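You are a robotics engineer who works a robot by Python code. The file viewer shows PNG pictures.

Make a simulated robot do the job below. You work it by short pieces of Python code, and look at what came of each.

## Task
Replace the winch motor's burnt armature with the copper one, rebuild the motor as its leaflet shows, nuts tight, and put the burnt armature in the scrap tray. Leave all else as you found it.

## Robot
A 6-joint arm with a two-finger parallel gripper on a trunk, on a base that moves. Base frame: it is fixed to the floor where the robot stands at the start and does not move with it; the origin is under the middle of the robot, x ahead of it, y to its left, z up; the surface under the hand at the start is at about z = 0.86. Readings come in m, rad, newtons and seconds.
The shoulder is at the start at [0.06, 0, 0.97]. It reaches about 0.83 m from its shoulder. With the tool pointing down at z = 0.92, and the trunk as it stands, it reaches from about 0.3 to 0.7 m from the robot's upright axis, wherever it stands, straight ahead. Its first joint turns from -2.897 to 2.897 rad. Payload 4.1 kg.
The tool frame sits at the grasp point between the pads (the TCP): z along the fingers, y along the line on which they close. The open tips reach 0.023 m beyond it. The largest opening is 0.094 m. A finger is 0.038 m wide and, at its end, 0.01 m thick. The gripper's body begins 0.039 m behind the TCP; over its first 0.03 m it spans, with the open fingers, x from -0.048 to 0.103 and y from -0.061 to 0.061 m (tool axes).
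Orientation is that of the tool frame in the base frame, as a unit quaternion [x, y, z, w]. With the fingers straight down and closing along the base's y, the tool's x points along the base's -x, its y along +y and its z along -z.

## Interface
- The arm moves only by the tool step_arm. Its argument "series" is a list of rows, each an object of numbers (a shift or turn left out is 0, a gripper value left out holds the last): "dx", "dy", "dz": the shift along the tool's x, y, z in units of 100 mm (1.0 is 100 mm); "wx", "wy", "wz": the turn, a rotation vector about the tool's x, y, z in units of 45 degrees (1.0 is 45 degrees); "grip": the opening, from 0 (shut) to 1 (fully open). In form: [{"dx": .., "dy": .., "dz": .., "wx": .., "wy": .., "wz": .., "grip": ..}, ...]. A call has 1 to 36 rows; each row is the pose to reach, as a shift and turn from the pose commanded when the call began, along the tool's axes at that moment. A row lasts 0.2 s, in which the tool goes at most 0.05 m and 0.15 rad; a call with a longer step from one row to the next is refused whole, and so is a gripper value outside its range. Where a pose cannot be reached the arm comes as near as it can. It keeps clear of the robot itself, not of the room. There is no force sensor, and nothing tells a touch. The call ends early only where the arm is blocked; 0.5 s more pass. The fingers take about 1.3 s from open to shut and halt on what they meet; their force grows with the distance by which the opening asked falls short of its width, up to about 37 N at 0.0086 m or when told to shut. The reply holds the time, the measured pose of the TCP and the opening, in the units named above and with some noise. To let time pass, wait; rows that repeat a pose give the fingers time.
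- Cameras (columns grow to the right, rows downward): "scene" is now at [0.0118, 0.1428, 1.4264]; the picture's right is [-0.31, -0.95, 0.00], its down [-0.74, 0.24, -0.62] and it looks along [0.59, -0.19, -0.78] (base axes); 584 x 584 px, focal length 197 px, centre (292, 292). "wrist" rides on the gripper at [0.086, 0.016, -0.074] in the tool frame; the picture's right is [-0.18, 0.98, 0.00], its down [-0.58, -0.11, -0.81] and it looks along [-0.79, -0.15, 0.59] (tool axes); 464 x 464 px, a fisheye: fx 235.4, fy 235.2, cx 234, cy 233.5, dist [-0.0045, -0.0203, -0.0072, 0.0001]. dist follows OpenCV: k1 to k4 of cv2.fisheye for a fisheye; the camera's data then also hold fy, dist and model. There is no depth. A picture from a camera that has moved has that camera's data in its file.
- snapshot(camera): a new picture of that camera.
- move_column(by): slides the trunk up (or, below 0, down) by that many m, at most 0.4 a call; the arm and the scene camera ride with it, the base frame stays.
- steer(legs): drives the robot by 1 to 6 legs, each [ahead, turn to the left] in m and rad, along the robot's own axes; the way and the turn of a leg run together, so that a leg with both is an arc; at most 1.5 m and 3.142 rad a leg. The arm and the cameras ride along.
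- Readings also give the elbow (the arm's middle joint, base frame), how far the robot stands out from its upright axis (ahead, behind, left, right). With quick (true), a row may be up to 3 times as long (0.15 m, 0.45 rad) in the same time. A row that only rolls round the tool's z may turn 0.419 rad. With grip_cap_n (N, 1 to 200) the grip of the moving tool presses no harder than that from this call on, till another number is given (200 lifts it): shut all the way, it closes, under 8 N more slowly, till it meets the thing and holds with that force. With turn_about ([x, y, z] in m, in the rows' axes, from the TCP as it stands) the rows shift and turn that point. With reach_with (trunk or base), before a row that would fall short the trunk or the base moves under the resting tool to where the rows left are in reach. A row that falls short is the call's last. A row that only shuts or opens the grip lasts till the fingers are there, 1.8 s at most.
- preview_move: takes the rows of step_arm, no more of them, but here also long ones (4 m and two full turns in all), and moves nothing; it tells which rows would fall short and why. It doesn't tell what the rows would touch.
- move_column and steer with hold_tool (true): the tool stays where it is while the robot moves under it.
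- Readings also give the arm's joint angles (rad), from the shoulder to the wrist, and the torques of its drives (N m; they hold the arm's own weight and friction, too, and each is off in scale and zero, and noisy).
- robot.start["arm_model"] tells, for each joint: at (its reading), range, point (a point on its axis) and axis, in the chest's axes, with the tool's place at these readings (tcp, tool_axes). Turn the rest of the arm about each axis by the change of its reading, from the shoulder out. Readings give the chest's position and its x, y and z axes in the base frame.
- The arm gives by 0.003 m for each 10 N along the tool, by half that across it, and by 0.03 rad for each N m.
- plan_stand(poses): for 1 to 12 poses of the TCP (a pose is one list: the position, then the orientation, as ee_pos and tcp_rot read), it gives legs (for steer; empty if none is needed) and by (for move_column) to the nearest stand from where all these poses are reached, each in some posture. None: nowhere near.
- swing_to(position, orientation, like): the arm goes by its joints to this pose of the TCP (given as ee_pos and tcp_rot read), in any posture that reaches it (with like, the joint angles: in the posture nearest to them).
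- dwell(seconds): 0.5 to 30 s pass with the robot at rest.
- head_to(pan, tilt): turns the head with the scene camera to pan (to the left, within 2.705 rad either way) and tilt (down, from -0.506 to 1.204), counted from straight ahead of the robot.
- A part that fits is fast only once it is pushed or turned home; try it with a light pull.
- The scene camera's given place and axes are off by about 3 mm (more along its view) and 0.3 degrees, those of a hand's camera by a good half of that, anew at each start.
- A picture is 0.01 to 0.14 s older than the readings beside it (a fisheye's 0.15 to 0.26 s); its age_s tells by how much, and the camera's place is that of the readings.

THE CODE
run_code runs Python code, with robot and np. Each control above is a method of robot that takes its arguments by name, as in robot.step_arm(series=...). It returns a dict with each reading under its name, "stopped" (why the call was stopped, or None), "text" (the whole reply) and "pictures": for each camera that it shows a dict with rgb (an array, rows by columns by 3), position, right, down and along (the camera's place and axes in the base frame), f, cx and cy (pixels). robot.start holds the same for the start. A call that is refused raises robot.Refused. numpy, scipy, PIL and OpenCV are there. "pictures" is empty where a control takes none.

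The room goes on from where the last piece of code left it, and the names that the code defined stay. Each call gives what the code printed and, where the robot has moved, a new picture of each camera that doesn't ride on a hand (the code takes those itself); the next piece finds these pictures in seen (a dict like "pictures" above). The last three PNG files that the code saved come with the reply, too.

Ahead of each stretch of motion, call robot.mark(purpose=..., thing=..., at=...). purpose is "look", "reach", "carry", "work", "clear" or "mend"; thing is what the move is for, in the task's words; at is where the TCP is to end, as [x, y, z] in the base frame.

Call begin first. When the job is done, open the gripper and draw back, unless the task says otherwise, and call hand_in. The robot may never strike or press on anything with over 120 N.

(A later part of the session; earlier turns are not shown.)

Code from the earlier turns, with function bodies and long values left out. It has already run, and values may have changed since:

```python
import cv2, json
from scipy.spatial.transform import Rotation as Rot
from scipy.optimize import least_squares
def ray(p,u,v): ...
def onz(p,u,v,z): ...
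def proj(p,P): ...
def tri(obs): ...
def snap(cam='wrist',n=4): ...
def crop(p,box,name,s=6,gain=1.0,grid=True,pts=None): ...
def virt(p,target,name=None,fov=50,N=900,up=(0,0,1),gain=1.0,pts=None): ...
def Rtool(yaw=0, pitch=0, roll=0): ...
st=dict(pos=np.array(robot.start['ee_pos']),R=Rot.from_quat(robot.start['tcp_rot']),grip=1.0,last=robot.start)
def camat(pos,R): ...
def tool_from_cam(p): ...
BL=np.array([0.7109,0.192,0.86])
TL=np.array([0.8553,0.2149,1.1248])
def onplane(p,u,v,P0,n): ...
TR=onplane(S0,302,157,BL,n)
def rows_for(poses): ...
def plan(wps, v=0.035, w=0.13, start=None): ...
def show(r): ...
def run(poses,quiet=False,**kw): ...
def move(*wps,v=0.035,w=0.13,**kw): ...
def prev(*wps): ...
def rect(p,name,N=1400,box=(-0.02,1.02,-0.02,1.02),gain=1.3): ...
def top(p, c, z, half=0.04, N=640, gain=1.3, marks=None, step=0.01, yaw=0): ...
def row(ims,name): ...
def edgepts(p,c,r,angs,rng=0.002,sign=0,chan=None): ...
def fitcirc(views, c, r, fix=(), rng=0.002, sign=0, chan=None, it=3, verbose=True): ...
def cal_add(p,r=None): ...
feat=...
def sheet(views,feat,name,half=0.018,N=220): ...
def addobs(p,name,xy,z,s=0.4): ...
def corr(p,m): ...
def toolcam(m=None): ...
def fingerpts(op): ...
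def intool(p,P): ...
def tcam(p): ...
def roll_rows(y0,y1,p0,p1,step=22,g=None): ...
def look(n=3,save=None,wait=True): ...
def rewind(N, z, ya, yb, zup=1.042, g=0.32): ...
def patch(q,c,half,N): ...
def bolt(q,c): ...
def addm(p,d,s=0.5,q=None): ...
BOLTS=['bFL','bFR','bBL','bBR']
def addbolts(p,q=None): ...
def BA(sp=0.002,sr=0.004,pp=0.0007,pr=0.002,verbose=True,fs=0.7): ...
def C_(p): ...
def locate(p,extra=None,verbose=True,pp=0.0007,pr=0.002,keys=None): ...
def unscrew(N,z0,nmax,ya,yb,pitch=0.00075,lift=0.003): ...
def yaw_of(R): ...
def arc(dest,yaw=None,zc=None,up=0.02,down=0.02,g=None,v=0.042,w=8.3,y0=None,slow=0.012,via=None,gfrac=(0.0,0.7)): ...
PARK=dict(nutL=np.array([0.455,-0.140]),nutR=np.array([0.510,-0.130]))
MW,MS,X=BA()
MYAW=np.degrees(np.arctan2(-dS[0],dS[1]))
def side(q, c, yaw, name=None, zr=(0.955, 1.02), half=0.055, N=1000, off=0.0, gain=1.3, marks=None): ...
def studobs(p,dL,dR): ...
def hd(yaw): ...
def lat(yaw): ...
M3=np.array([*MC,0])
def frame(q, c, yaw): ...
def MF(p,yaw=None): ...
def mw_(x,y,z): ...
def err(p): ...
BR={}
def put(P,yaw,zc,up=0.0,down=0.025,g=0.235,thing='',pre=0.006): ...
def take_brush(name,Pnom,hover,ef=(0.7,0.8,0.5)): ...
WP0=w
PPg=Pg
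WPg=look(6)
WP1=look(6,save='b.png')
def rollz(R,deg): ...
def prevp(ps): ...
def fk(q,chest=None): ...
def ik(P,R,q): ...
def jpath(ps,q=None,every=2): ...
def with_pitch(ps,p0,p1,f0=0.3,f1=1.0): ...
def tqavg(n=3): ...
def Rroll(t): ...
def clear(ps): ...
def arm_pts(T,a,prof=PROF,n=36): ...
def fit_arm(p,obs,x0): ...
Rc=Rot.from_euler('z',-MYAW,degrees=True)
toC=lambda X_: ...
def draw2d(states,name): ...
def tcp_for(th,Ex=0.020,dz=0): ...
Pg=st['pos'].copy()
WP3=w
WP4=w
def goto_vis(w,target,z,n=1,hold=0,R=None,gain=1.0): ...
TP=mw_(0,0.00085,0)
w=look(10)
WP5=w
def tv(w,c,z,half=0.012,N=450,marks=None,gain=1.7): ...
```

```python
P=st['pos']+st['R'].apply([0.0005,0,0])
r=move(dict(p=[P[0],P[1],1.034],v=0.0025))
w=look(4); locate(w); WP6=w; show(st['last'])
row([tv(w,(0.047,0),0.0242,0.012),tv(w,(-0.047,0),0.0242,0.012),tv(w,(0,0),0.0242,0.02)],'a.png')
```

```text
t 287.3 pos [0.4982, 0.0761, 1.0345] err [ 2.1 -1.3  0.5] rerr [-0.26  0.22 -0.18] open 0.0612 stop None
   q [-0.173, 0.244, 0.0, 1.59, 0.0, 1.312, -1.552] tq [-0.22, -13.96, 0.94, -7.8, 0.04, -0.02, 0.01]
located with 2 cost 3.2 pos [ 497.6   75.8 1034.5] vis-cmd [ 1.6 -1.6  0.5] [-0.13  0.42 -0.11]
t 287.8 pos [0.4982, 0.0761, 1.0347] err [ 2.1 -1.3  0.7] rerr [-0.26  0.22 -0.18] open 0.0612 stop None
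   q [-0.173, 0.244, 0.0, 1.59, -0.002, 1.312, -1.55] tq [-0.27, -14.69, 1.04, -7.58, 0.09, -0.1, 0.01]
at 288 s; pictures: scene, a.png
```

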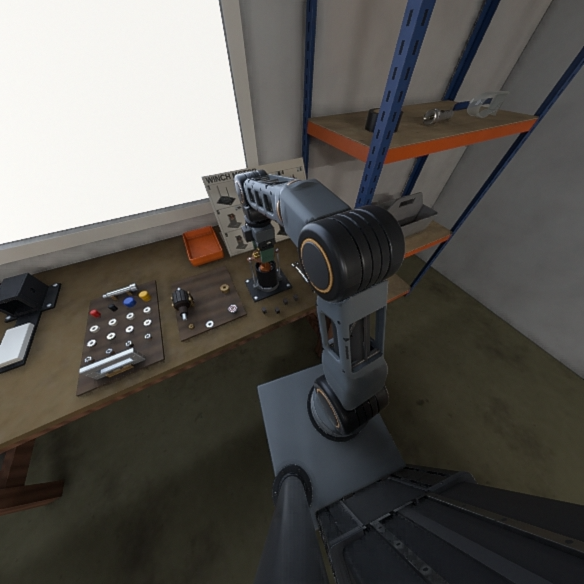

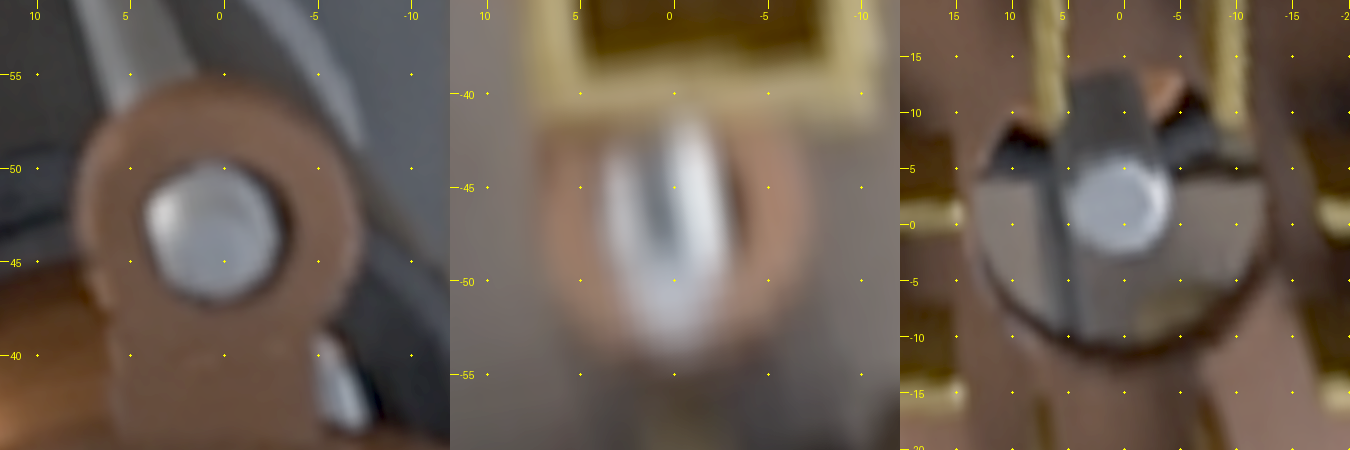

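```python
P=st['pos']+[-0.0002,0.0004,0]
r=move(dict(p=[P[0],P[1],1.016],v=0.006),dict(p=[P[0],P[1],1.005],v=0.003))
w=look(3); locate(w); show(st['last'])
if w['vis'][0][2]-st['pos'][2]<0.0018:
    r=move(dict(p=[P[0],P[1],0.9915],v=0.004))
    w=look(6); locate(w); show(st['last'])
WP7=w
row([top(MF(x,MYAW+90),(0,0),0.975,0.058,700,gain=1.6,step=0.005) for x in (WPg,w)],'a.png')
```

```text
t 289.7 pos [0.4978, 0.0758, 1.0042] err [ 1.9 -2.  -0.8] rerr [-0.35  0.3  -0.18] open 0.0612 stop None
   q [-0.176, 0.262, 0.0, 1.656, -0.003, 1.229, -1.548] tq [-1.36, -13.97, 0.97, -7.03, 0.53, -0.15, 0.06]
located with 2 cost 3.7 pos [ 497.    76.1 1004.3] vis-cmd [ 1.1 -1.7 -0.7] [-0.31  0.4  -0.09]
t 290.2 pos [0.4978, 0.0758, 1.0042] err [ 1.9 -2.  -0.8] rerr [-0.35  0.3  -0.18] open 0.0612 stop None
   q [-0.176, 0.262, 0.0, 1.656, -0.003, 1.229, -1.548] tq [-1.12, -14.15, 0.93, -7.08, 0.6, -0.2, -0.02]
t 291.3 pos [0.497, 0.0771, 0.9933] err [ 1.1 -0.7  1.8] rerr [-0.34  0.14 -0.18] open 0.0612 stop None
   q [-0.175, 0.272, 0.0, 1.679, -0.003, 1.194, -1.548] tq [-1.6, -13.9, 1.03, -6.33, 0.5, -0.08, 0.03]
located with 2 cost 6.5 pos [497.3  75.6 992.2] vis-cmd [ 1.4 -2.2  0.7] [-0.2   0.22 -0.16]
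t 291.8 pos [0.4969, 0.0771, 0.9933] err [ 1.  -0.7  1.8] rerr [-0.34  0.14 -0.18] open 0.0612 stop None
   q [-0.175, 0.272, 0.0, 1.679, -0.003, 1.194, -1.548] tq [-1.29, -13.69, 0.98, -6.66, 0.6, -0.22, 0.02]
at 292 s; pictures: scene, a.png
```

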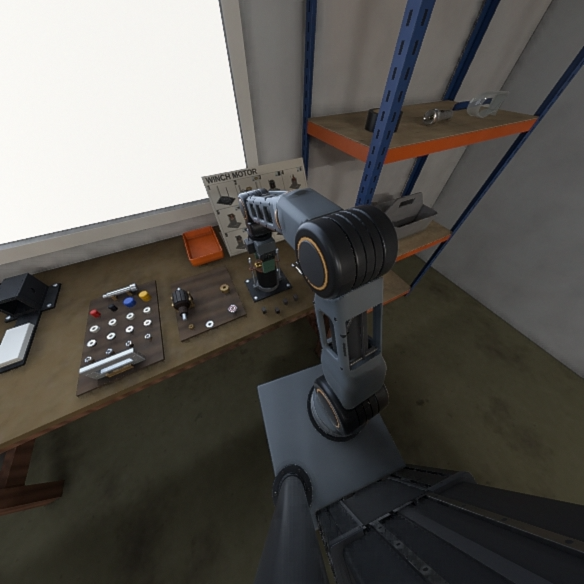

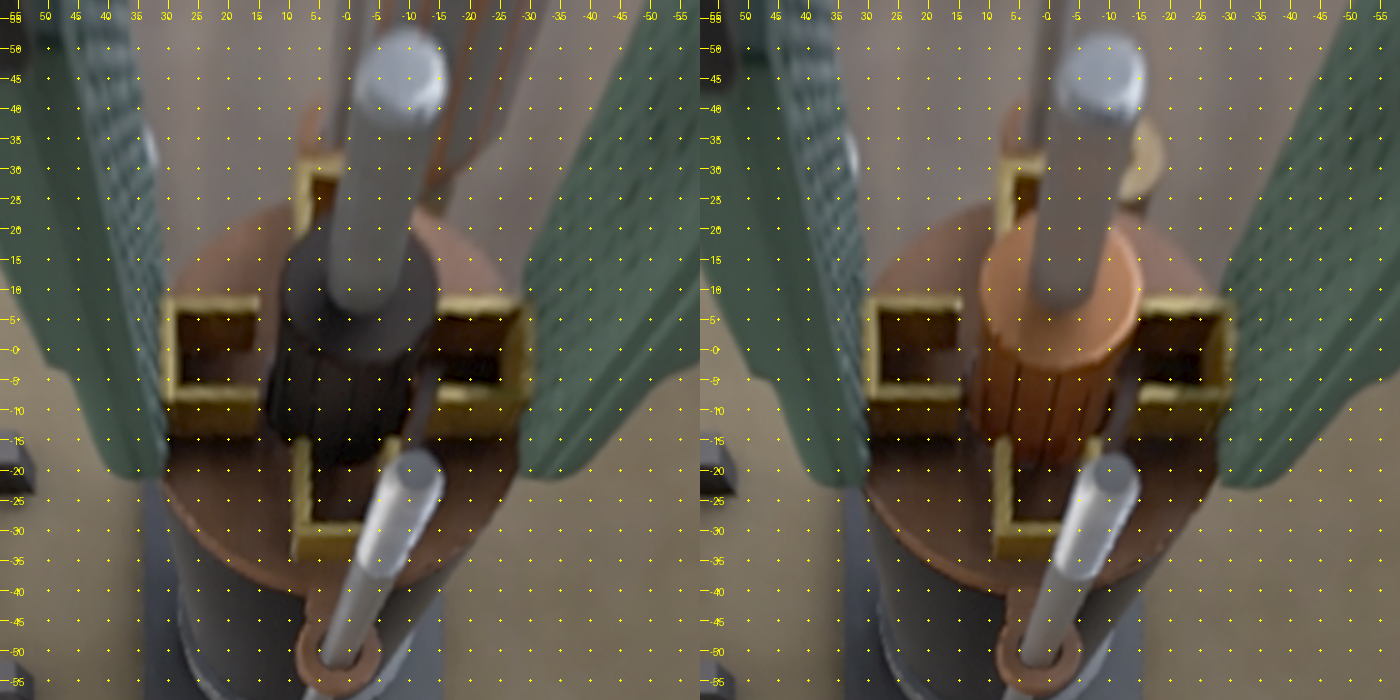

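```python
robot.mark(purpose='clear',thing='brush plate',at=mw_(0,0,1.03).tolist())
P0=st['pos']+[0,-0.0008,0.0008]
r=run([(P0,st['R'],0.0),(P0,st['R'],0.76)])
r=move(dict(p=P0+[0,0,0.04],v=0.014))
w=look(12); locate(w); WP8=w
row([top(MF(x,MYAW+90),(0,0),0.975,0.036,720,gain=1.6,step=0.005) for x in (WP0,w)],'a.png')
robot.mark(purpose='reach',thing='front brush',at=PARK['front'].tolist())
ps=arc(PARK['front']+[-0.0,0,0.018],yaw=MYAW,zc=1.06,up=0.012,down=0.02,g=0.235,gfrac=(0.1,0.8))
r=run(ps)
w=look(8,save='b.png'); locate(w); BR['front']['h2']=w
tv(w,(-0.005,0),w['vis'][0][2]-0.876,0.022,600).save('c.png')
```

```text
t 292.8 pos [0.4969, 0.0774, 0.9932] err [1.  0.4 0.9] rerr [-0.34  0.14 -0.18] open 0.0709 stop None
   q [-0.175, 0.271, 0.0, 1.681, -0.003, 1.194, -1.548] tq [0.07, -14.37, 0.88, -6.77, 0.01, 0.12, 0.02]
t 293.8 pos [0.4956, 0.0777, 1.0336] err [-0.3  0.7  1.3] rerr [-0.25  0.06 -0.18] open 0.0709 stop None
   q [-0.176, 0.239, 0.0, 1.6, -0.003, 1.304, -1.546] tq [-0.28, -13.49, 1.06, -7.15, 0.04, 0.13, 0.06]
located with 2 cost 1.7 pos [ 496.4   76.4 1032.8] vis-cmd [ 0.5 -0.6  0.5] [-0.18  0.26 -0.08]
t 297.5 pos [0.3754, 0.1159, 0.9096] err [ 1.1 -1.5 -0.4] rerr [-0.13  0.22 -0.1 ] open 0.0224 stop None
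   q [-0.354, 0.072, 0.0, 2.21, 0.0, 0.864, 0.199] tq [0.37, -10.6, 1.07, -5.54, 0.1, 0.1, -0.02]
located with 0 cost 0.0 pos [375.6 117.6 910.6] vis-cmd [1.3 0.2 0.6] [0.09 0.13 0.19]
at 298 s; pictures: scene, a.png, b.png, c.png
```

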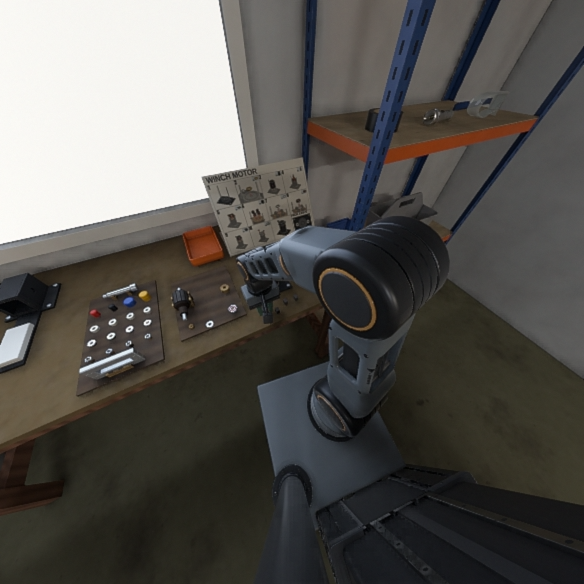

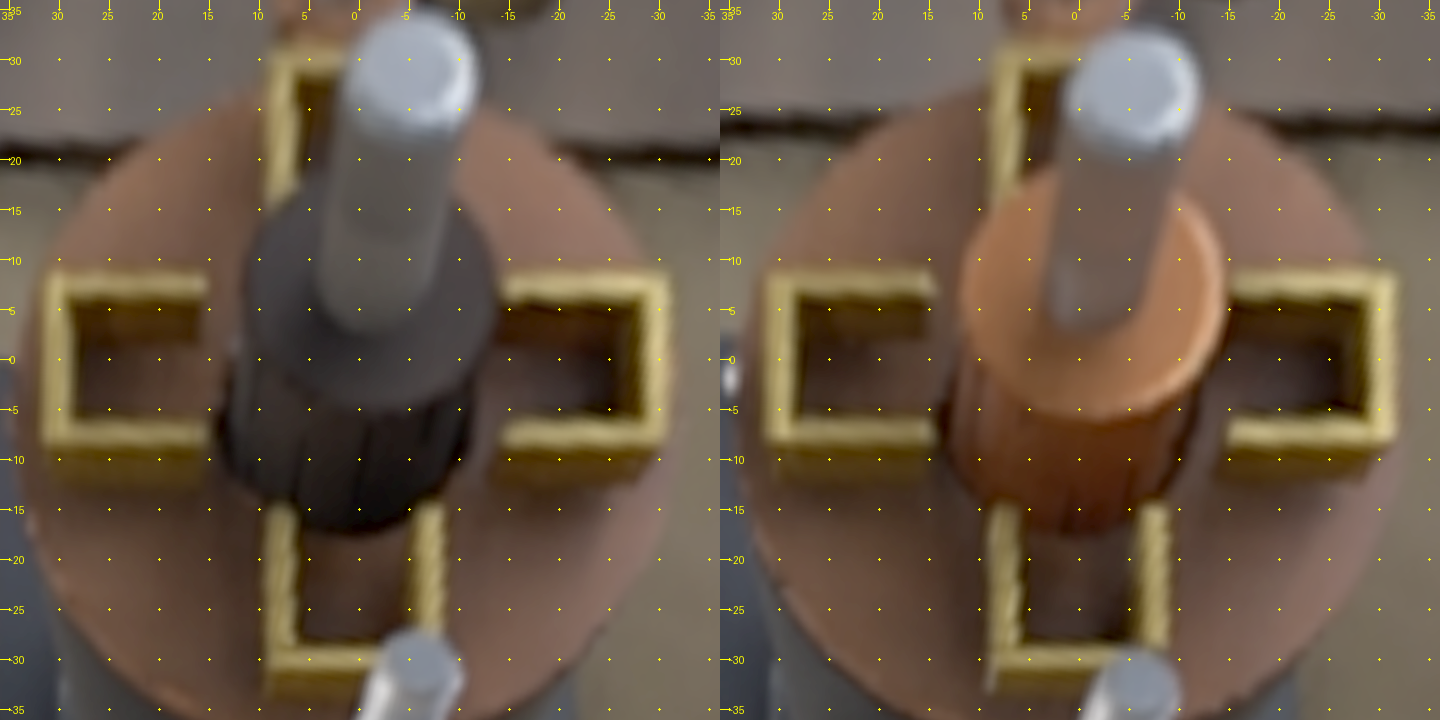

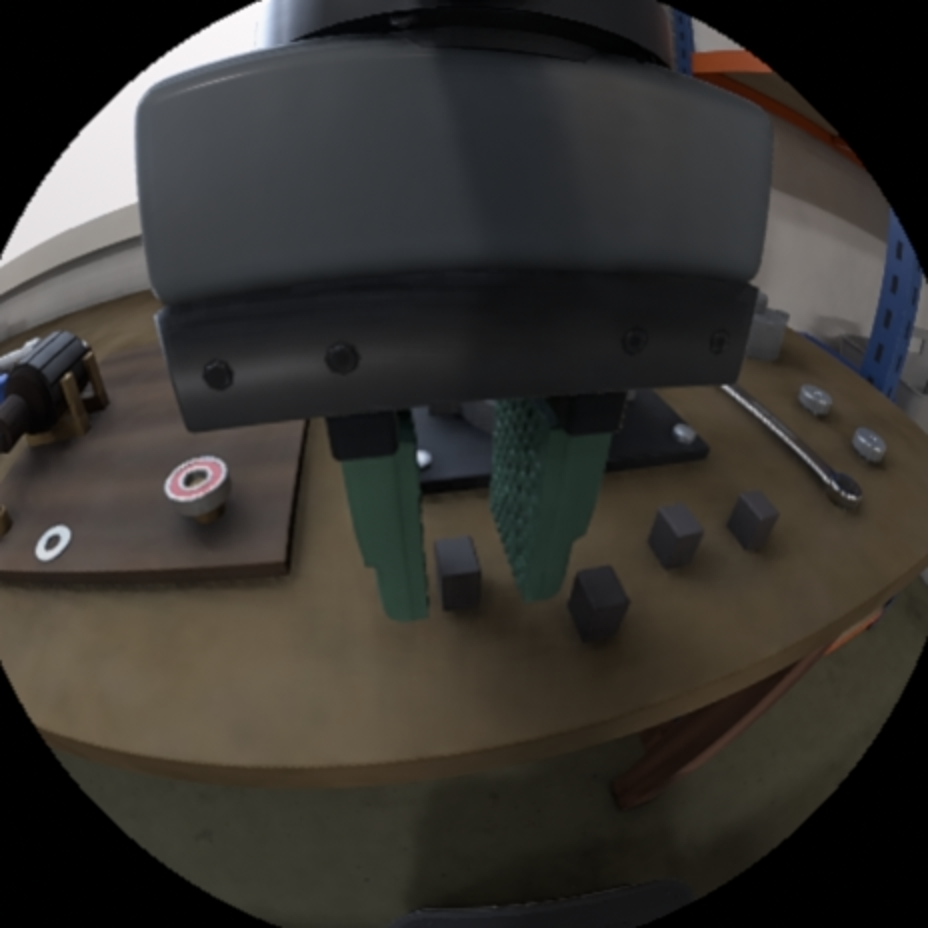

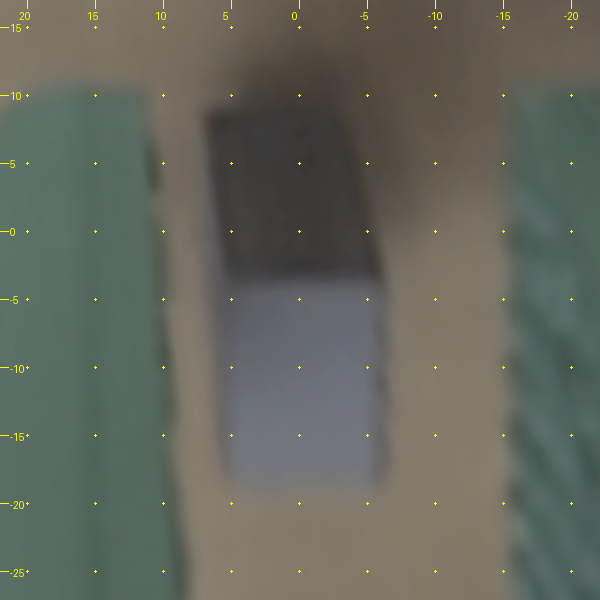

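```python
def scene_pts():
    P={k:(np.array(feat[k]),1) for k in BOLTS}
    for s,n_ in ((1,'L'),(-1,'R')):
        P['tip'+n_]=(mw_(0,s*0.047,1.012),1); P['thr'+n_]=(mw_(0,s*0.047,0.998),1); P['ear'+n_]=(mw_(0,s*0.047,0.968),2); P['blk'+n_]=(mw_(0,s*0.047,0.886),1)
    for a_ in range(4):
        for s in (1,-1):
            for rr in (0.030,0.0155):
                v=Rot.from_euler('z',90*a_,degrees=True).apply([rr,s*0.0076,0]); P['h%d%d%d'%(a_,s,rr*1000)]=(mw_(v[0],v[1],0.975),2)
    for sx in (1,-1):
        for sy in (1,-1): P['pl%d%d'%(sx,sy)]=(mw_(sx*0.054,sy*0.074,0.868),1)
    P.update(ring=(np.array([0.42,-0.078,0.866]),0),head=(np.array([0.572,-0.056,0.864]),0),nL=(np.array([0.456,-0.14,0.872]),0),nR=(np.array([0.51,-0.13,0.872]),0),cap=(np.array([0.625,-0.135,0.905]),0),board=(np.array([0.389,0.175,0.868]),0),board2=(np.array([0.64,0.213,0.868]),0),tray=(np.array([0.695,0.335,0.89]),0),leaf=(BL,0),brg=(np.array([0.414,0.2155,0.885]),0))
    for a_ in (0.08,0.15,0.22):
        for b_ in (0.13,0.38,0.62,0.8,0.95): P['lf%g%g'%(a_,b_)]=(BL+a_*(TL-BL)+b_*(TR-TL),0)
    return P
def grip_mask(op):
    m=np.zeros((464,464),np.uint8); tc=toolcam(MW)
    for s in (1,-1):
        pts=np.array([[x,s*(op/2+y),z] for x in (-0.02,0.02) for y,z in ((0,0.024),(0.012,0.024),(0,-0.04),(0.02,-0.04),(0.016,0.008))])
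        cv2.fillConvexPoly(m,cv2.convexHull(proj(tc,pts).astype(np.int32)),1)
    m[248:,70:405]=1; yy,xx=np.mgrid[:464,:464]; m[np.hypot(xx-234,yy-233.5)>247]=1
    return m
def relocate(w,ref,held=None,verbose=True,skip=(),dbg=None):
    """pose of w by patch matching against ref (whose pose is taken as true)"""
    qr=C_(ref); qn=corr(w,MW+w.get('E',0)); mask=grip_mask(w['open'])|grip_mask(ref['open'])
    if held is not None: cv2.fillConvexPoly(mask,cv2.convexHull(proj(toolcam(MW),np.array(held)).astype(np.int32)),1)
    g0=cv2.cvtColor((255*(ref['rgb']/255.)**0.7).astype(np.float32),cv2.COLOR_RGB2GRAY); g1=cv2.cvtColor((255*(w['rgb']/255.)**0.7).astype(np.float32),cv2.COLOR_RGB2GRAY)
    ob=[]; h=5; U=4; S=4
    for k,(P,cl) in scene_pts().items():
        if k in skip: continue
        a=proj(qr,P); b=proj(qn,P)
        if min(a.min(),b.min())<h+S+2 or max(a.max(),b.max())>461-h-S: continue
        if any(mask[int(c[1])-h:int(c[1])+h+2,int(c[0])-h:int(c[0])+h+2].any() for c in (a,b)): continue
        def samp(g,c,r_):
            t=np.arange(-r_*U,r_*U+1)/U; X_,Y_=np.meshgrid(c[0]+t,c[1]+t); return cv2.remap(g,X_.astype(np.float32),Y_.astype(np.float32),cv2.INTER_CUBIC)
        T_=samp(g0,a,h); gy,gx=np.gradient(T_); ev=np.linalg.eigvalsh([[(gx*gx).mean(),(gx*gy).mean()],[(gx*gy).mean(),(gy*gy).mean()]])
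        if ev[0]<0.25: continue
        M=cv2.matchTemplate(samp(g1,b,h+S),T_,cv2.TM_CCOEFF_NORMED); j,i=np.unravel_index(M.argmax(),M.shape)
        if M[j,i]<0.88 or i in (0,M.shape[1]-1) or j in (0,M.shape[0]-1): continue
        di=0.5*(M[j,i-1]-M[j,i+1])/(M[j,i-1]-2*M[j,i]+M[j,i+1]); dj=0.5*(M[j-1,i]-M[j+1,i])/(M[j-1,i]-2*M[j,i]+M[j+1,i])
        ob.append((k,P,b+np.array([i+di-S*U,j+dj-S*U])/U,{0:0.35,1:0.25,2:0.2}[cl]))
    def res(e):
        q=corr(w,MW+e); return np.concatenate([np.ravel([(proj(q,P)-uv)/s for k,P,uv,s in ob]),e[:3]/0.0015,e[3:]/0.004])
    s=least_squares(res,w.get('E',np.zeros(6)),x_scale=0.001,loss='soft_l1'); w['E']=s.x; w['vis']=tool_from_cam(corr(w,s.x))
    rs=s.fun[:-6].reshape(-1,2)
    if verbose:
        pos,R=w['vis']; print('matched',len(ob),'med res',np.round(np.median(np.abs(rs)),2),'pos(motor)',np.round(toM(pos)*1000,2),'vis-cmd',np.round((pos-w['cmd'][0])*1000,1),np.round((R*w['cmd'][1].inv()).as_rotvec(degrees=True),2))
        print('   plate features',[(o[0],np.round(r_*o[3],1).tolist()) for o,r_ in zip(ob,rs) if o[3]==0.2])
    return w['vis']
def toM(P): return Rc.apply(np.array(P)-M3)
def box(x0,x1,y,z0,z1): return [[x,s*y,z] for x in (x0,x1) for s in (1,-1) for z in (z0,z1)]
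HELD_FAR=box(-0.02,-0.001,0.007,0.014,0.033)
P=st['pos']+st['R'].apply([-0.0010,-0.0004,0]); P[2]=0.8915
r=move(dict(p=P,n=3,hold=1),dict(g=0.0))
robot.mark(purpose='carry',thing='front brush',at=BR['front']['cmd'].tolist())
r=run(arc(BR['front']['cmd']+[0,0,0.018],zc=1.035,up=0.012,down=0.004))
w=look(10); locate(w); ref=BR['front']['up']; relocate(w,ref,HELD_FAR); BR['front']['in']=[w]
print('ref up',toM(ref['vis'][0])*1000,'ref g',toM(BR['front']['g']['vis'][0])*1000)
row([tv(x,(-0.003,0),0.0153,0.02,600,gain=2.2) for x in (ref,w)],'a.png')
row([top(MF(x),(-0.015,0),0.975,0.03,600,gain=1.8,step=0.005) for x in (ref,w)],'b.png')
```

```text
t 299.6 pos [0.3767, 0.1177, 0.8931] err [1.3 0.5 1.6] rerr [-0.13  0.22 -0.1 ] open 0.0107 stop None
   q [-0.353, 0.108, 0.0, 2.227, 0.0, 0.81, 0.195] tq [-0.04, -10.61, 0.91, -5.41, 0.07, 0.11, 0.01]
t 301.9 pos [0.4664, 0.0707, 1.0179] err [-0.5 -1.5  0.1] rerr [-0.13  0.22 -0.1 ] open 0.0107 stop None
   q [-0.173, 0.155, 0.0, 1.754, -0.002, 1.236, 0.016] tq [0.17, -12.33, 1.0, -7.19, 0.1, 0.12, 0.03]
located with 3 cost 16.1 pos [ 466.9   70.7 1017.8] vis-cmd [ 0.  -1.5  0.1] [0.01 0.09 0.01]
matched 17 med res 0.35 pos(motor) [ -30.58   -0.3  1017.9 ] vis-cmd [ 0.2 -1.2  0.1] [0.04 0.21 0.06]
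   plate features [('earL', [-0.2, -0.2])]
ref up [ -30.026    -0.0202 1017.4985] ref g [ -30.3436    0.2245 1000.1052]
at 302 s; pictures: scene, a.png, b.png
```

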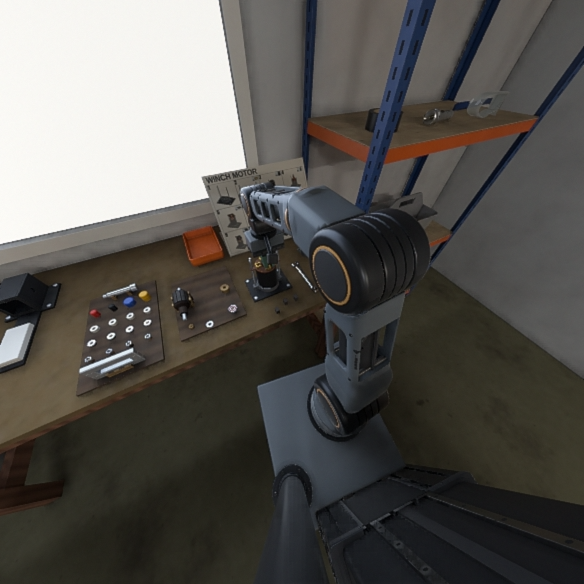

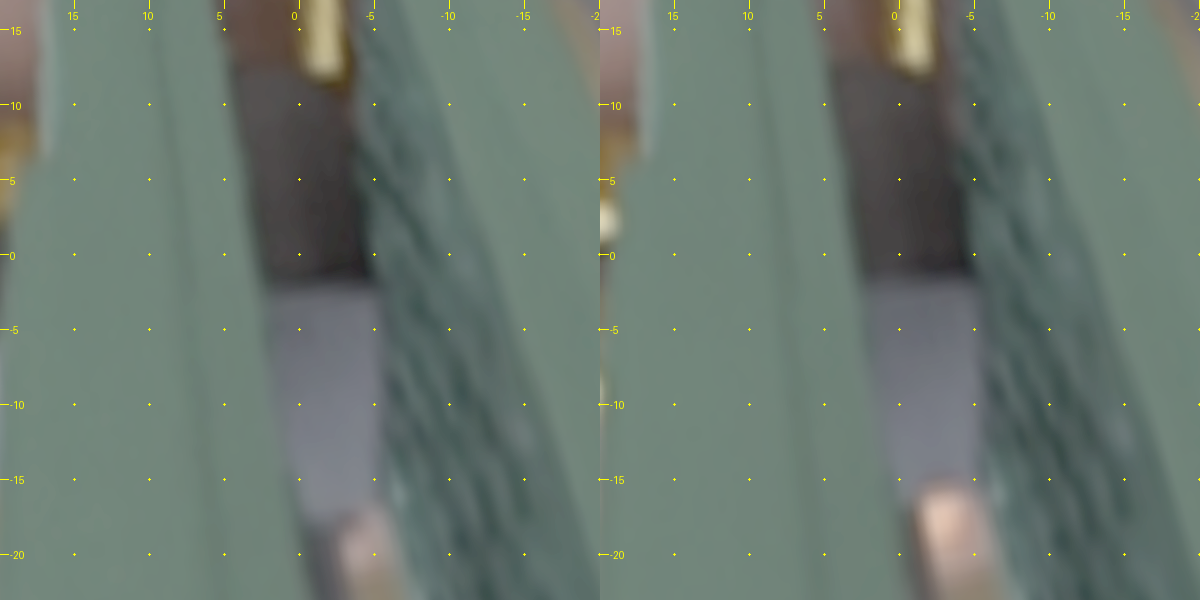

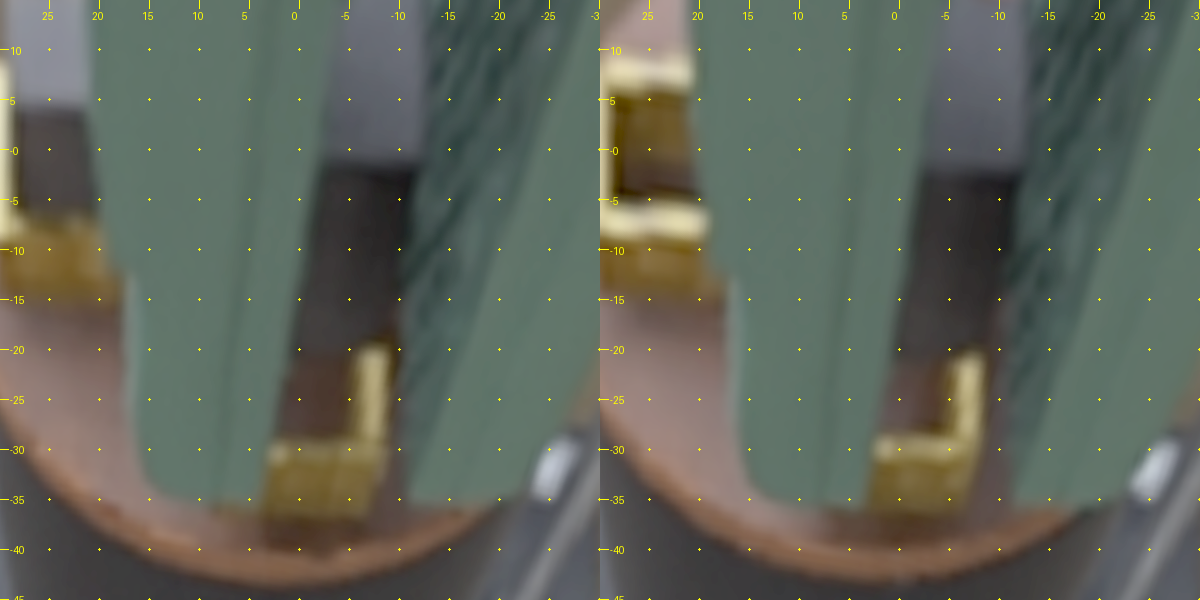

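```python
def shiftM(w,tx,ty):
    d=np.array([tx,ty])/1000-toM(w['vis'][0])[:2]; return d[0]*hd(MYAW)+d[1]*lat(MYAW)
d=shiftM(w,-29.9,0.55); P=st['pos']+d
r=move(dict(p=P,hold=1),dict(p=[P[0],P[1],1.0085],v=0.003))
w=look(8); locate(w,verbose=False); relocate(w,ref,HELD_FAR); BR['front']['in'].append(w); show(st['last'])
row([top(MF(w),(-0.02,0),0.975,0.02,600,gain=1.8,step=0.005),tv(w,(-0.003,0),0.0153,0.02,600,gain=2.2)],'a.png')
```

```text
t 303.8 pos [0.4679, 0.0734, 1.0087] err [0.5 0.2 0.2] rerr [-0.13  0.22 -0.1 ] open 0.0107 stop None
   q [-0.176, 0.166, 0.0, 1.768, -0.002, 1.211, 0.019] tq [-0.07, -12.36, 0.97, -6.51, 0.04, 0.03, 0.04]
matched 15 med res 0.33 pos(motor) [ -29.9     0.76 1009.14] vis-cmd [ 0.2 -1.   0.6] [0.11 0.2  0.07]
   plate features [('earL', [-0.3, -0.5])]
t 304.3 pos [0.4679, 0.0734, 1.0086] err [0.5 0.2 0.1] rerr [-0.13  0.22 -0.1 ] open 0.0107 stop None
   q [-0.176, 0.166, 0.0, 1.77, -0.002, 1.211, 0.019] tq [-0.06, -12.9, 0.92, -6.95, 0.09, 0.12, 0.02]
at 304 s; pictures: scene, a.png
```

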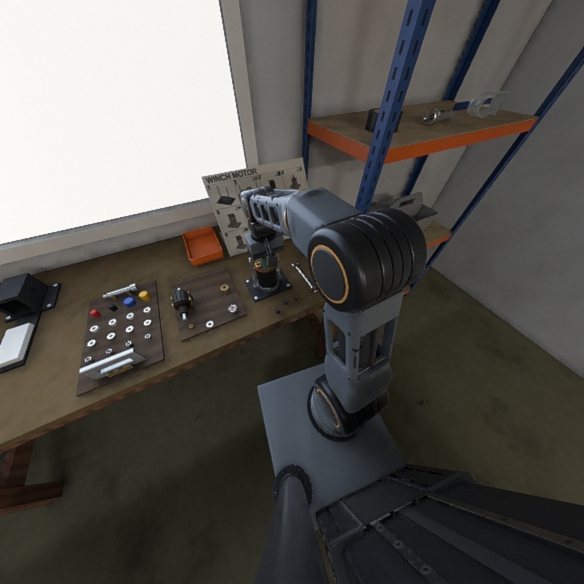

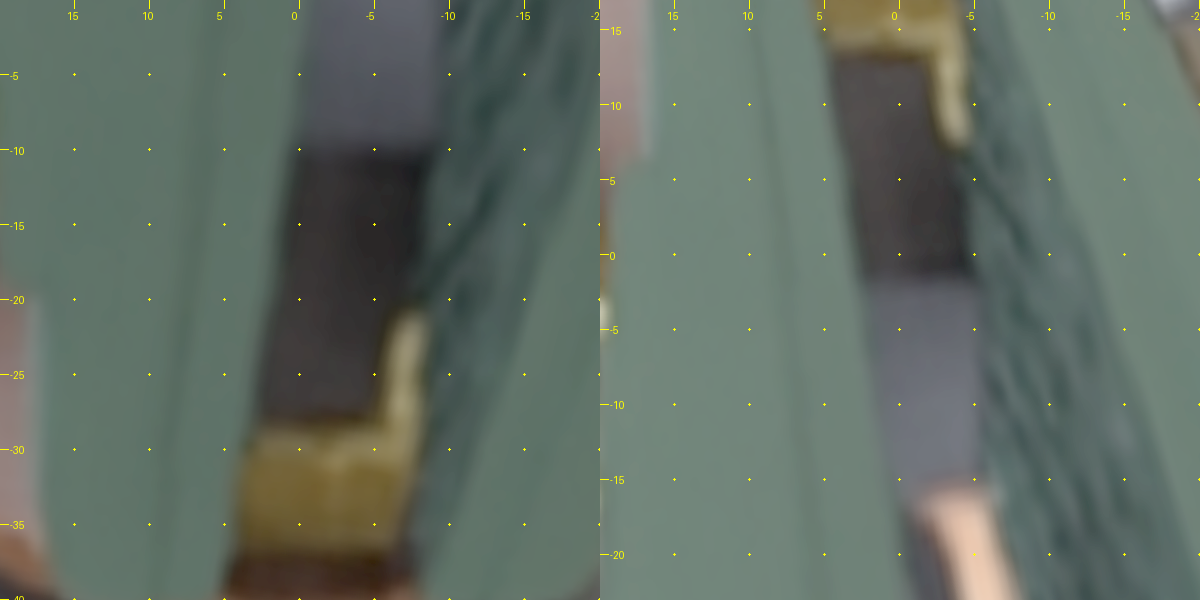

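```python
P=st['pos'].copy()
r=move(dict(p=[P[0],P[1],0.9990],v=0.0025))
w=look(8); refg=BR['front']['g']; locate(w,verbose=False); relocate(w,refg,HELD_FAR); BR['front']['in'].append(w); show(st['last'])
row([top(MF(x),(-0.02,0),0.9847,0.022,600,gain=1.8,step=0.005) for x in (refg,w)],'a.png')
```

```text
t 305.3 pos [0.4671, 0.0721, 1.0099] err [-0.3 -1.1 10.9] rerr [ 0.02 -0.23  0.12] open 0.0107 stop None
   q [-0.176, 0.164, 0.0, 1.775, 0.0, 1.197, 0.019] tq [-0.03, -4.04, 0.91, 0.47, 0.13, -0.11, 0.0]
matched 15 med res 0.4 pos(motor) [ -30.32    0.89 1008.01] vis-cmd [-0.3 -1.   9. ] [ 0.2  -0.39  0.19]
   plate features [('earL', [-0.2, -0.1])]
t 305.8 pos [0.4671, 0.0721, 1.0099] err [-0.3 -1.1 10.9] rerr [ 0.02 -0.23  0.12] open 0.0107 stop None
   q [-0.176, 0.164, 0.0, 1.775, 0.0, 1.197, 0.019] tq [-0.16, -4.11, 1.01, -0.09, 0.11, 0.03, 0.03]
at 306 s; pictures: scene, a.png
```

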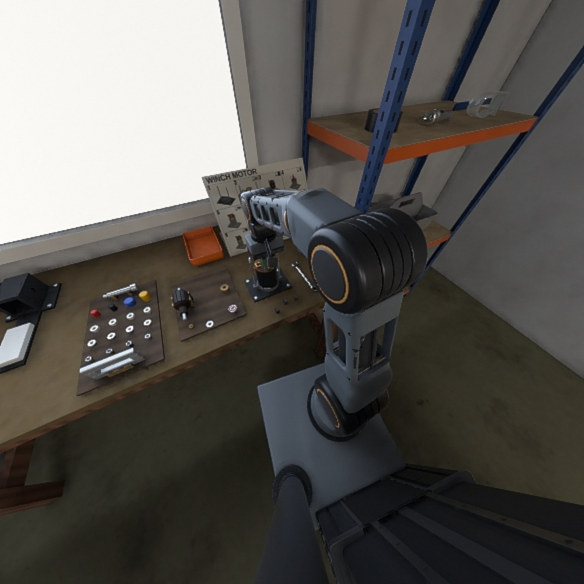

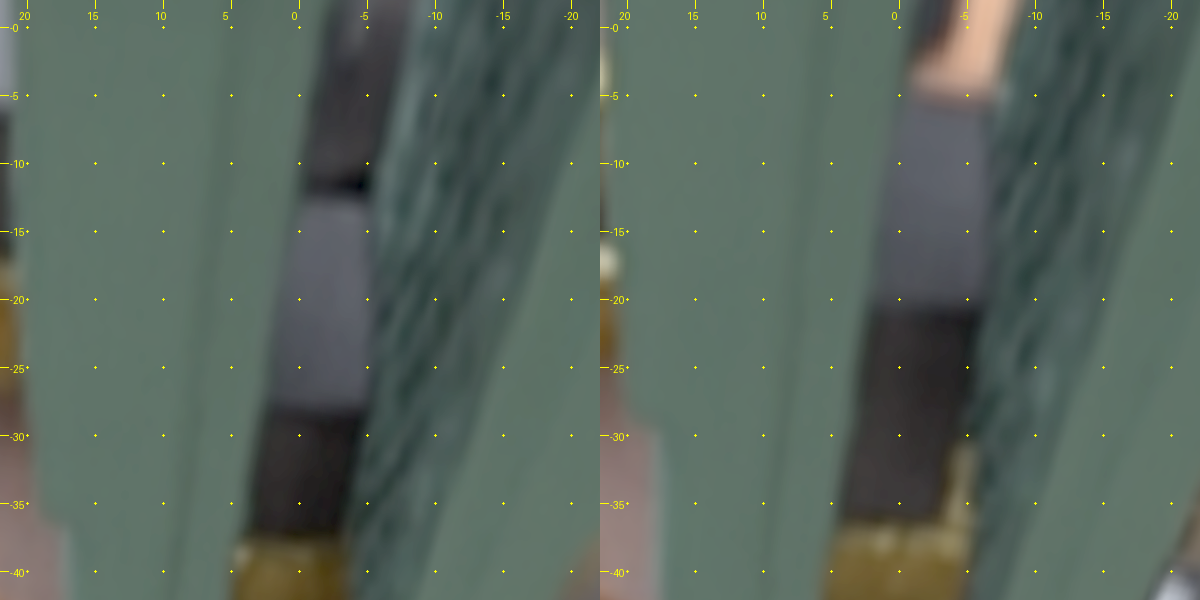

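```python
wc=look(16,wait=False); wc['E']=w['E']; wc['vis']=w['vis']
robot.mark(purpose='mend',thing='front brush',at=BR['front']['cmd'].tolist())
r=move(dict(p=[P[0],P[1],1.0095],n=3))
w=look(12); locate(w,verbose=False); relocate(w,ref,HELD_FAR); BR['front']['in'].append(w)
ZH=0.9755
row([tv(x,(0.0,-0.002),x['vis'][0][2]-ZH,0.01,450,gain=2.4) for x in (refg,wc,w)],'a.png')
row([tv(x,(0.0,-0.002),x['vis'][0][2]-ZH,0.01,450,gain=2.4) for x in (ref,BR['front']['in'][0],BR['front']['in'][1])],'b.png')
for x in (refg,ref,BR['front']['in'][0],BR['front']['in'][1],wc,w): print(toM(x['vis'][0])*1000)
```

```text
t 306.9 pos [0.4683, 0.0735, 1.0101] err [0.9 0.3 0.6] rerr [-0.13  0.22  0.01] open 0.0107 stop None
   q [-0.176, 0.164, 0.0, 1.768, -0.002, 1.213, 0.019] tq [0.0, -13.22, 0.85, -7.03, 0.1, 0.21, 0.03]
matched 16 med res 0.24 pos(motor) [ -29.95    0.86 1009.68] vis-cmd [ 0.1 -1.   0.2] [0.11 0.2  0.08]
   plate features [('earL', [-0.1, -0.2])]
[ -30.3436    0.2245 1000.1052]
[ -30.026    -0.0202 1017.4985]
[ -30.5803   -0.2957 1017.9039]
[ -29.9007    0.7634 1009.1405]
[ -30.3168    0.89   1008.008 ]
[ -29.9496    0.856  1009.6754]
at 307 s; pictures: scene, a.png, b.png
```

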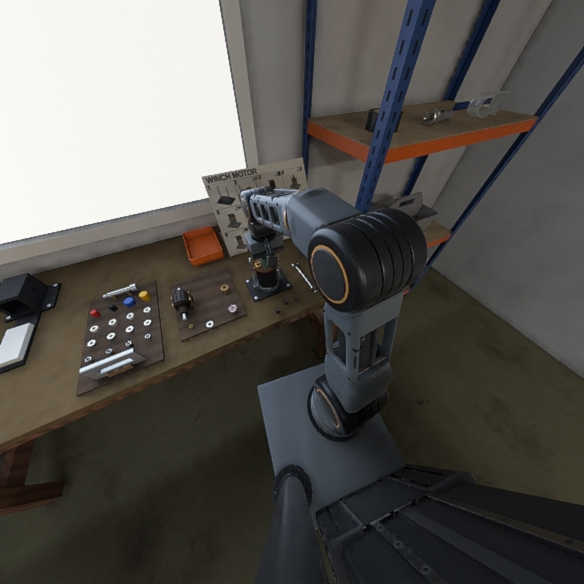

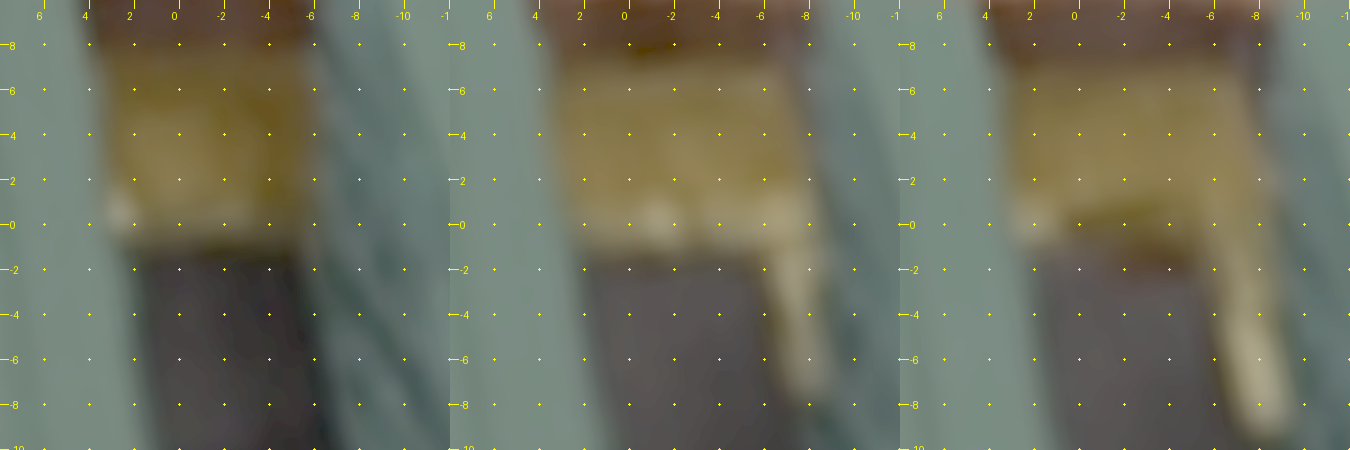

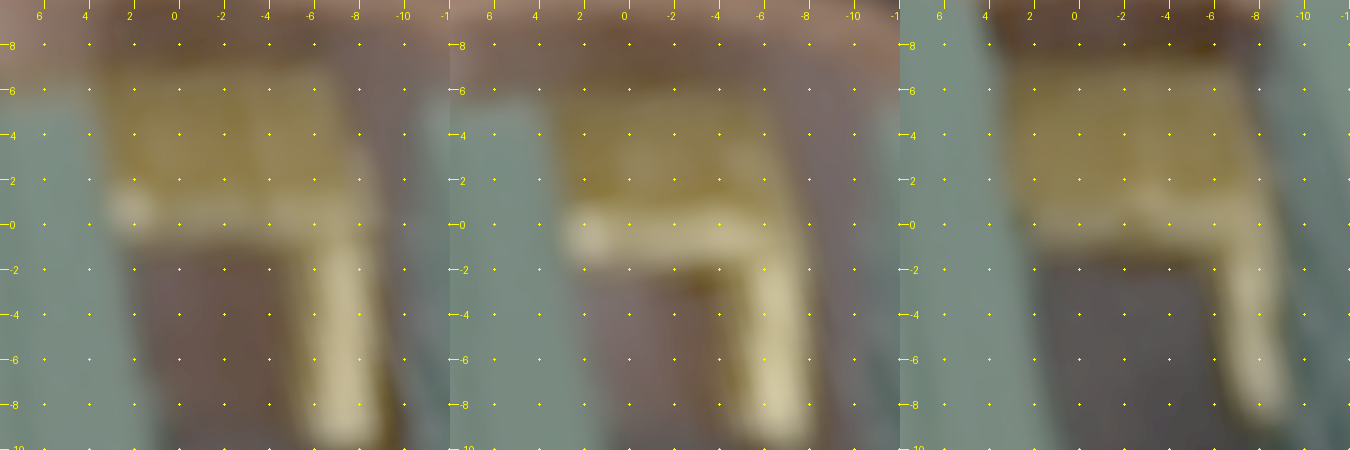

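```python
P=st['pos']+0.0008*hd(MYAW)-0.0001*lat(MYAW)
r=move(dict(p=P,hold=1),dict(p=[P[0],P[1],1.005],v=0.0015))
w=look(8); locate(w,verbose=False); relocate(w,ref,HELD_FAR); BR['front']['in'].append(w); show(st['last'])
w1=w
if w['vis'][0][2]-st['pos'][2]<0.0015:
    r=move(dict(p=[P[0],P[1],0.9998],v=0.002))
    w=look(8); locate(w,verbose=False); relocate(w,refg,HELD_FAR); BR['front']['in'].append(w); show(st['last'])
row([tv(x,(-0.004,-0.002),x['vis'][0][2]-ZH,0.014,450,gain=2.4) for x in (refg,w1,w)],'a.png')
```

```text
t 308.5 pos [0.4698, 0.0728, 1.009] err [ 1.5 -0.4  4. ] rerr [-0.09 -0.35  0.24] open 0.0107 stop None
   q [-0.178, 0.166, 0.0, 1.77, -0.002, 1.201, 0.021] tq [0.3, -9.19, 0.89, -3.25, -0.05, 0.15, 0.06]
matched 16 med res 0.26 pos(motor) [ -28.96    1.28 1008.67] vis-cmd [ 0.2 -0.4  3.7] [ 0.05 -0.28  0.08]
   plate features [('earL', [-0.4, -0.3])]
t 309.0 pos [0.4698, 0.0728, 1.0089] err [ 1.5 -0.4  3.9] rerr [-0.09 -0.35  0.24] open 0.0107 stop None
   q [-0.178, 0.166, 0.0, 1.77, -0.002, 1.201, 0.021] tq [0.26, -8.87, 0.97, -3.79, 0.03, 0.22, 0.03]
at 309 s; pictures: scene, a.png
```

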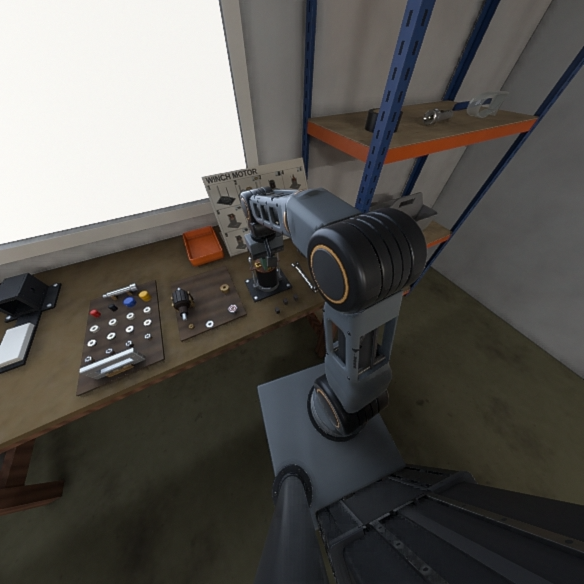

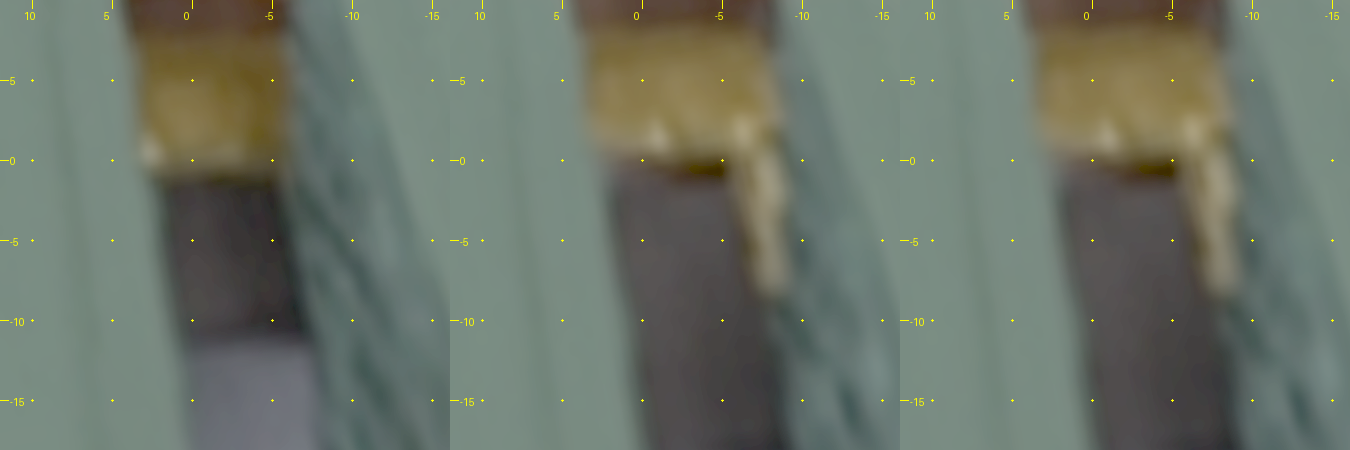

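```python
P=st['pos'].copy(); P[2]=1.0068
ps=[(P-0.0003*hd(MYAW)-lat(MYAW)*0.0002*i,st['R'],0.0) for i in range(0,8)]
ps+=[(ps[-1][0]+lat(MYAW)*0.0002*i-[0,0,0.0005*i],st['R'],0.0) for i in range(1,4)]
r=run(ps)
w=look(8); locate(w,verbose=False); relocate(w,ref,HELD_FAR); BR['front']['in'].append(w); show(st['last'])
w1=w; P=st['pos'].copy()
if w['vis'][0][2]-st['pos'][2]<0.0015:
    r=move(dict(p=[P[0],P[1],0.9998],v=0.002))
    w=look(8); locate(w,verbose=False); relocate(w,refg,HELD_FAR); BR['front']['in'].append(w); show(st['last'])
row([tv(x,(-0.004,-0.002),x['vis'][0][2]-ZH,0.014,450,gain=2.4) for x in (refg,w1,w)],'a.png')
```

```text
t 311.3 pos [0.4696, 0.072, 1.0083] err [ 1.5 -0.3  3. ] rerr [-0.1  -0.24  0.24] open 0.0107 stop None
   q [-0.175, 0.166, 0.0, 1.77, -0.002, 1.203, 0.017] tq [-0.02, -10.34, 0.99, -4.24, -0.1, 0.13, 0.09]
matched 16 med res 0.33 pos(motor) [ -29.13    0.15 1008.74] vis-cmd [ 0.4 -0.7  3.4] [ 0.12 -0.13  0.1 ]
   plate features [('earL', [-0.2, -0.5])]
t 311.8 pos [0.4696, 0.072, 1.0083] err [ 1.5 -0.3  3. ] rerr [-0.1  -0.24  0.24] open 0.0107 stop None
   q [-0.175, 0.166, 0.0, 1.77, -0.002, 1.203, 0.017] tq [0.34, -9.6, 1.02, -4.52, -0.03, 0.18, 0.04]
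at 312 s; pictures: scene, a.png
```

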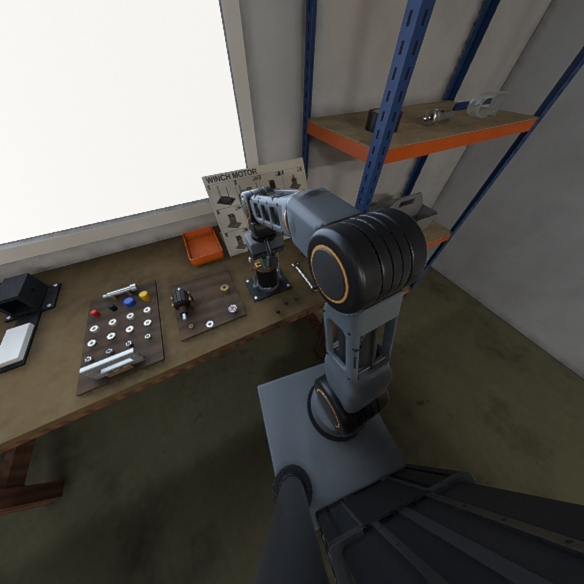

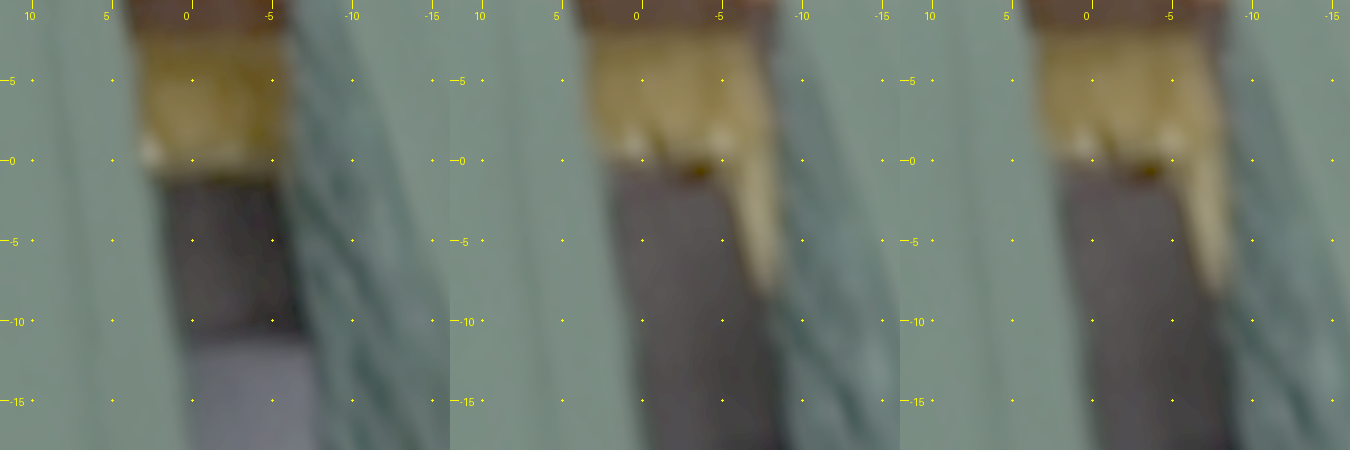

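```python
robot.mark(purpose='mend',thing='front brush',at=PARK['front'].tolist())
Pb_=PARK['front']+[0.001,0,0]
ps=arc(Pb_+[0,0,0.005],zc=1.03,up=0.018,down=0.02)+[(Pb_+[0,0,dz],st['R'],0.0) for dz in (0.002,0,0)]
Pn=Pb_-0.0042*hd(MYAW)-[0,0,0.0005]
ps+=[(Pb_,st['R'],0.2),(Pn,st['R'],0.2),(Pn,st['R'],0.2)]
r=run(ps)
w=look(6); pos=tool_from_cam(w)[0]
tv(w,(-0.005,0),pos[2]-0.876,0.022,600).save('a.png')
```

```text
t 315.5 pos [0.3715, 0.1169, 0.892] err [0.3 0.1 0.5] rerr [-0.13  0.22  0.01] open 0.0187 stop None
   q [-0.358, 0.099, 0.0, 2.243, -0.002, 0.801, 0.201] tq [0.24, -10.8, 1.02, -5.36, 0.09, 0.05, 0.0]
at 316 s; pictures: scene, a.png
```

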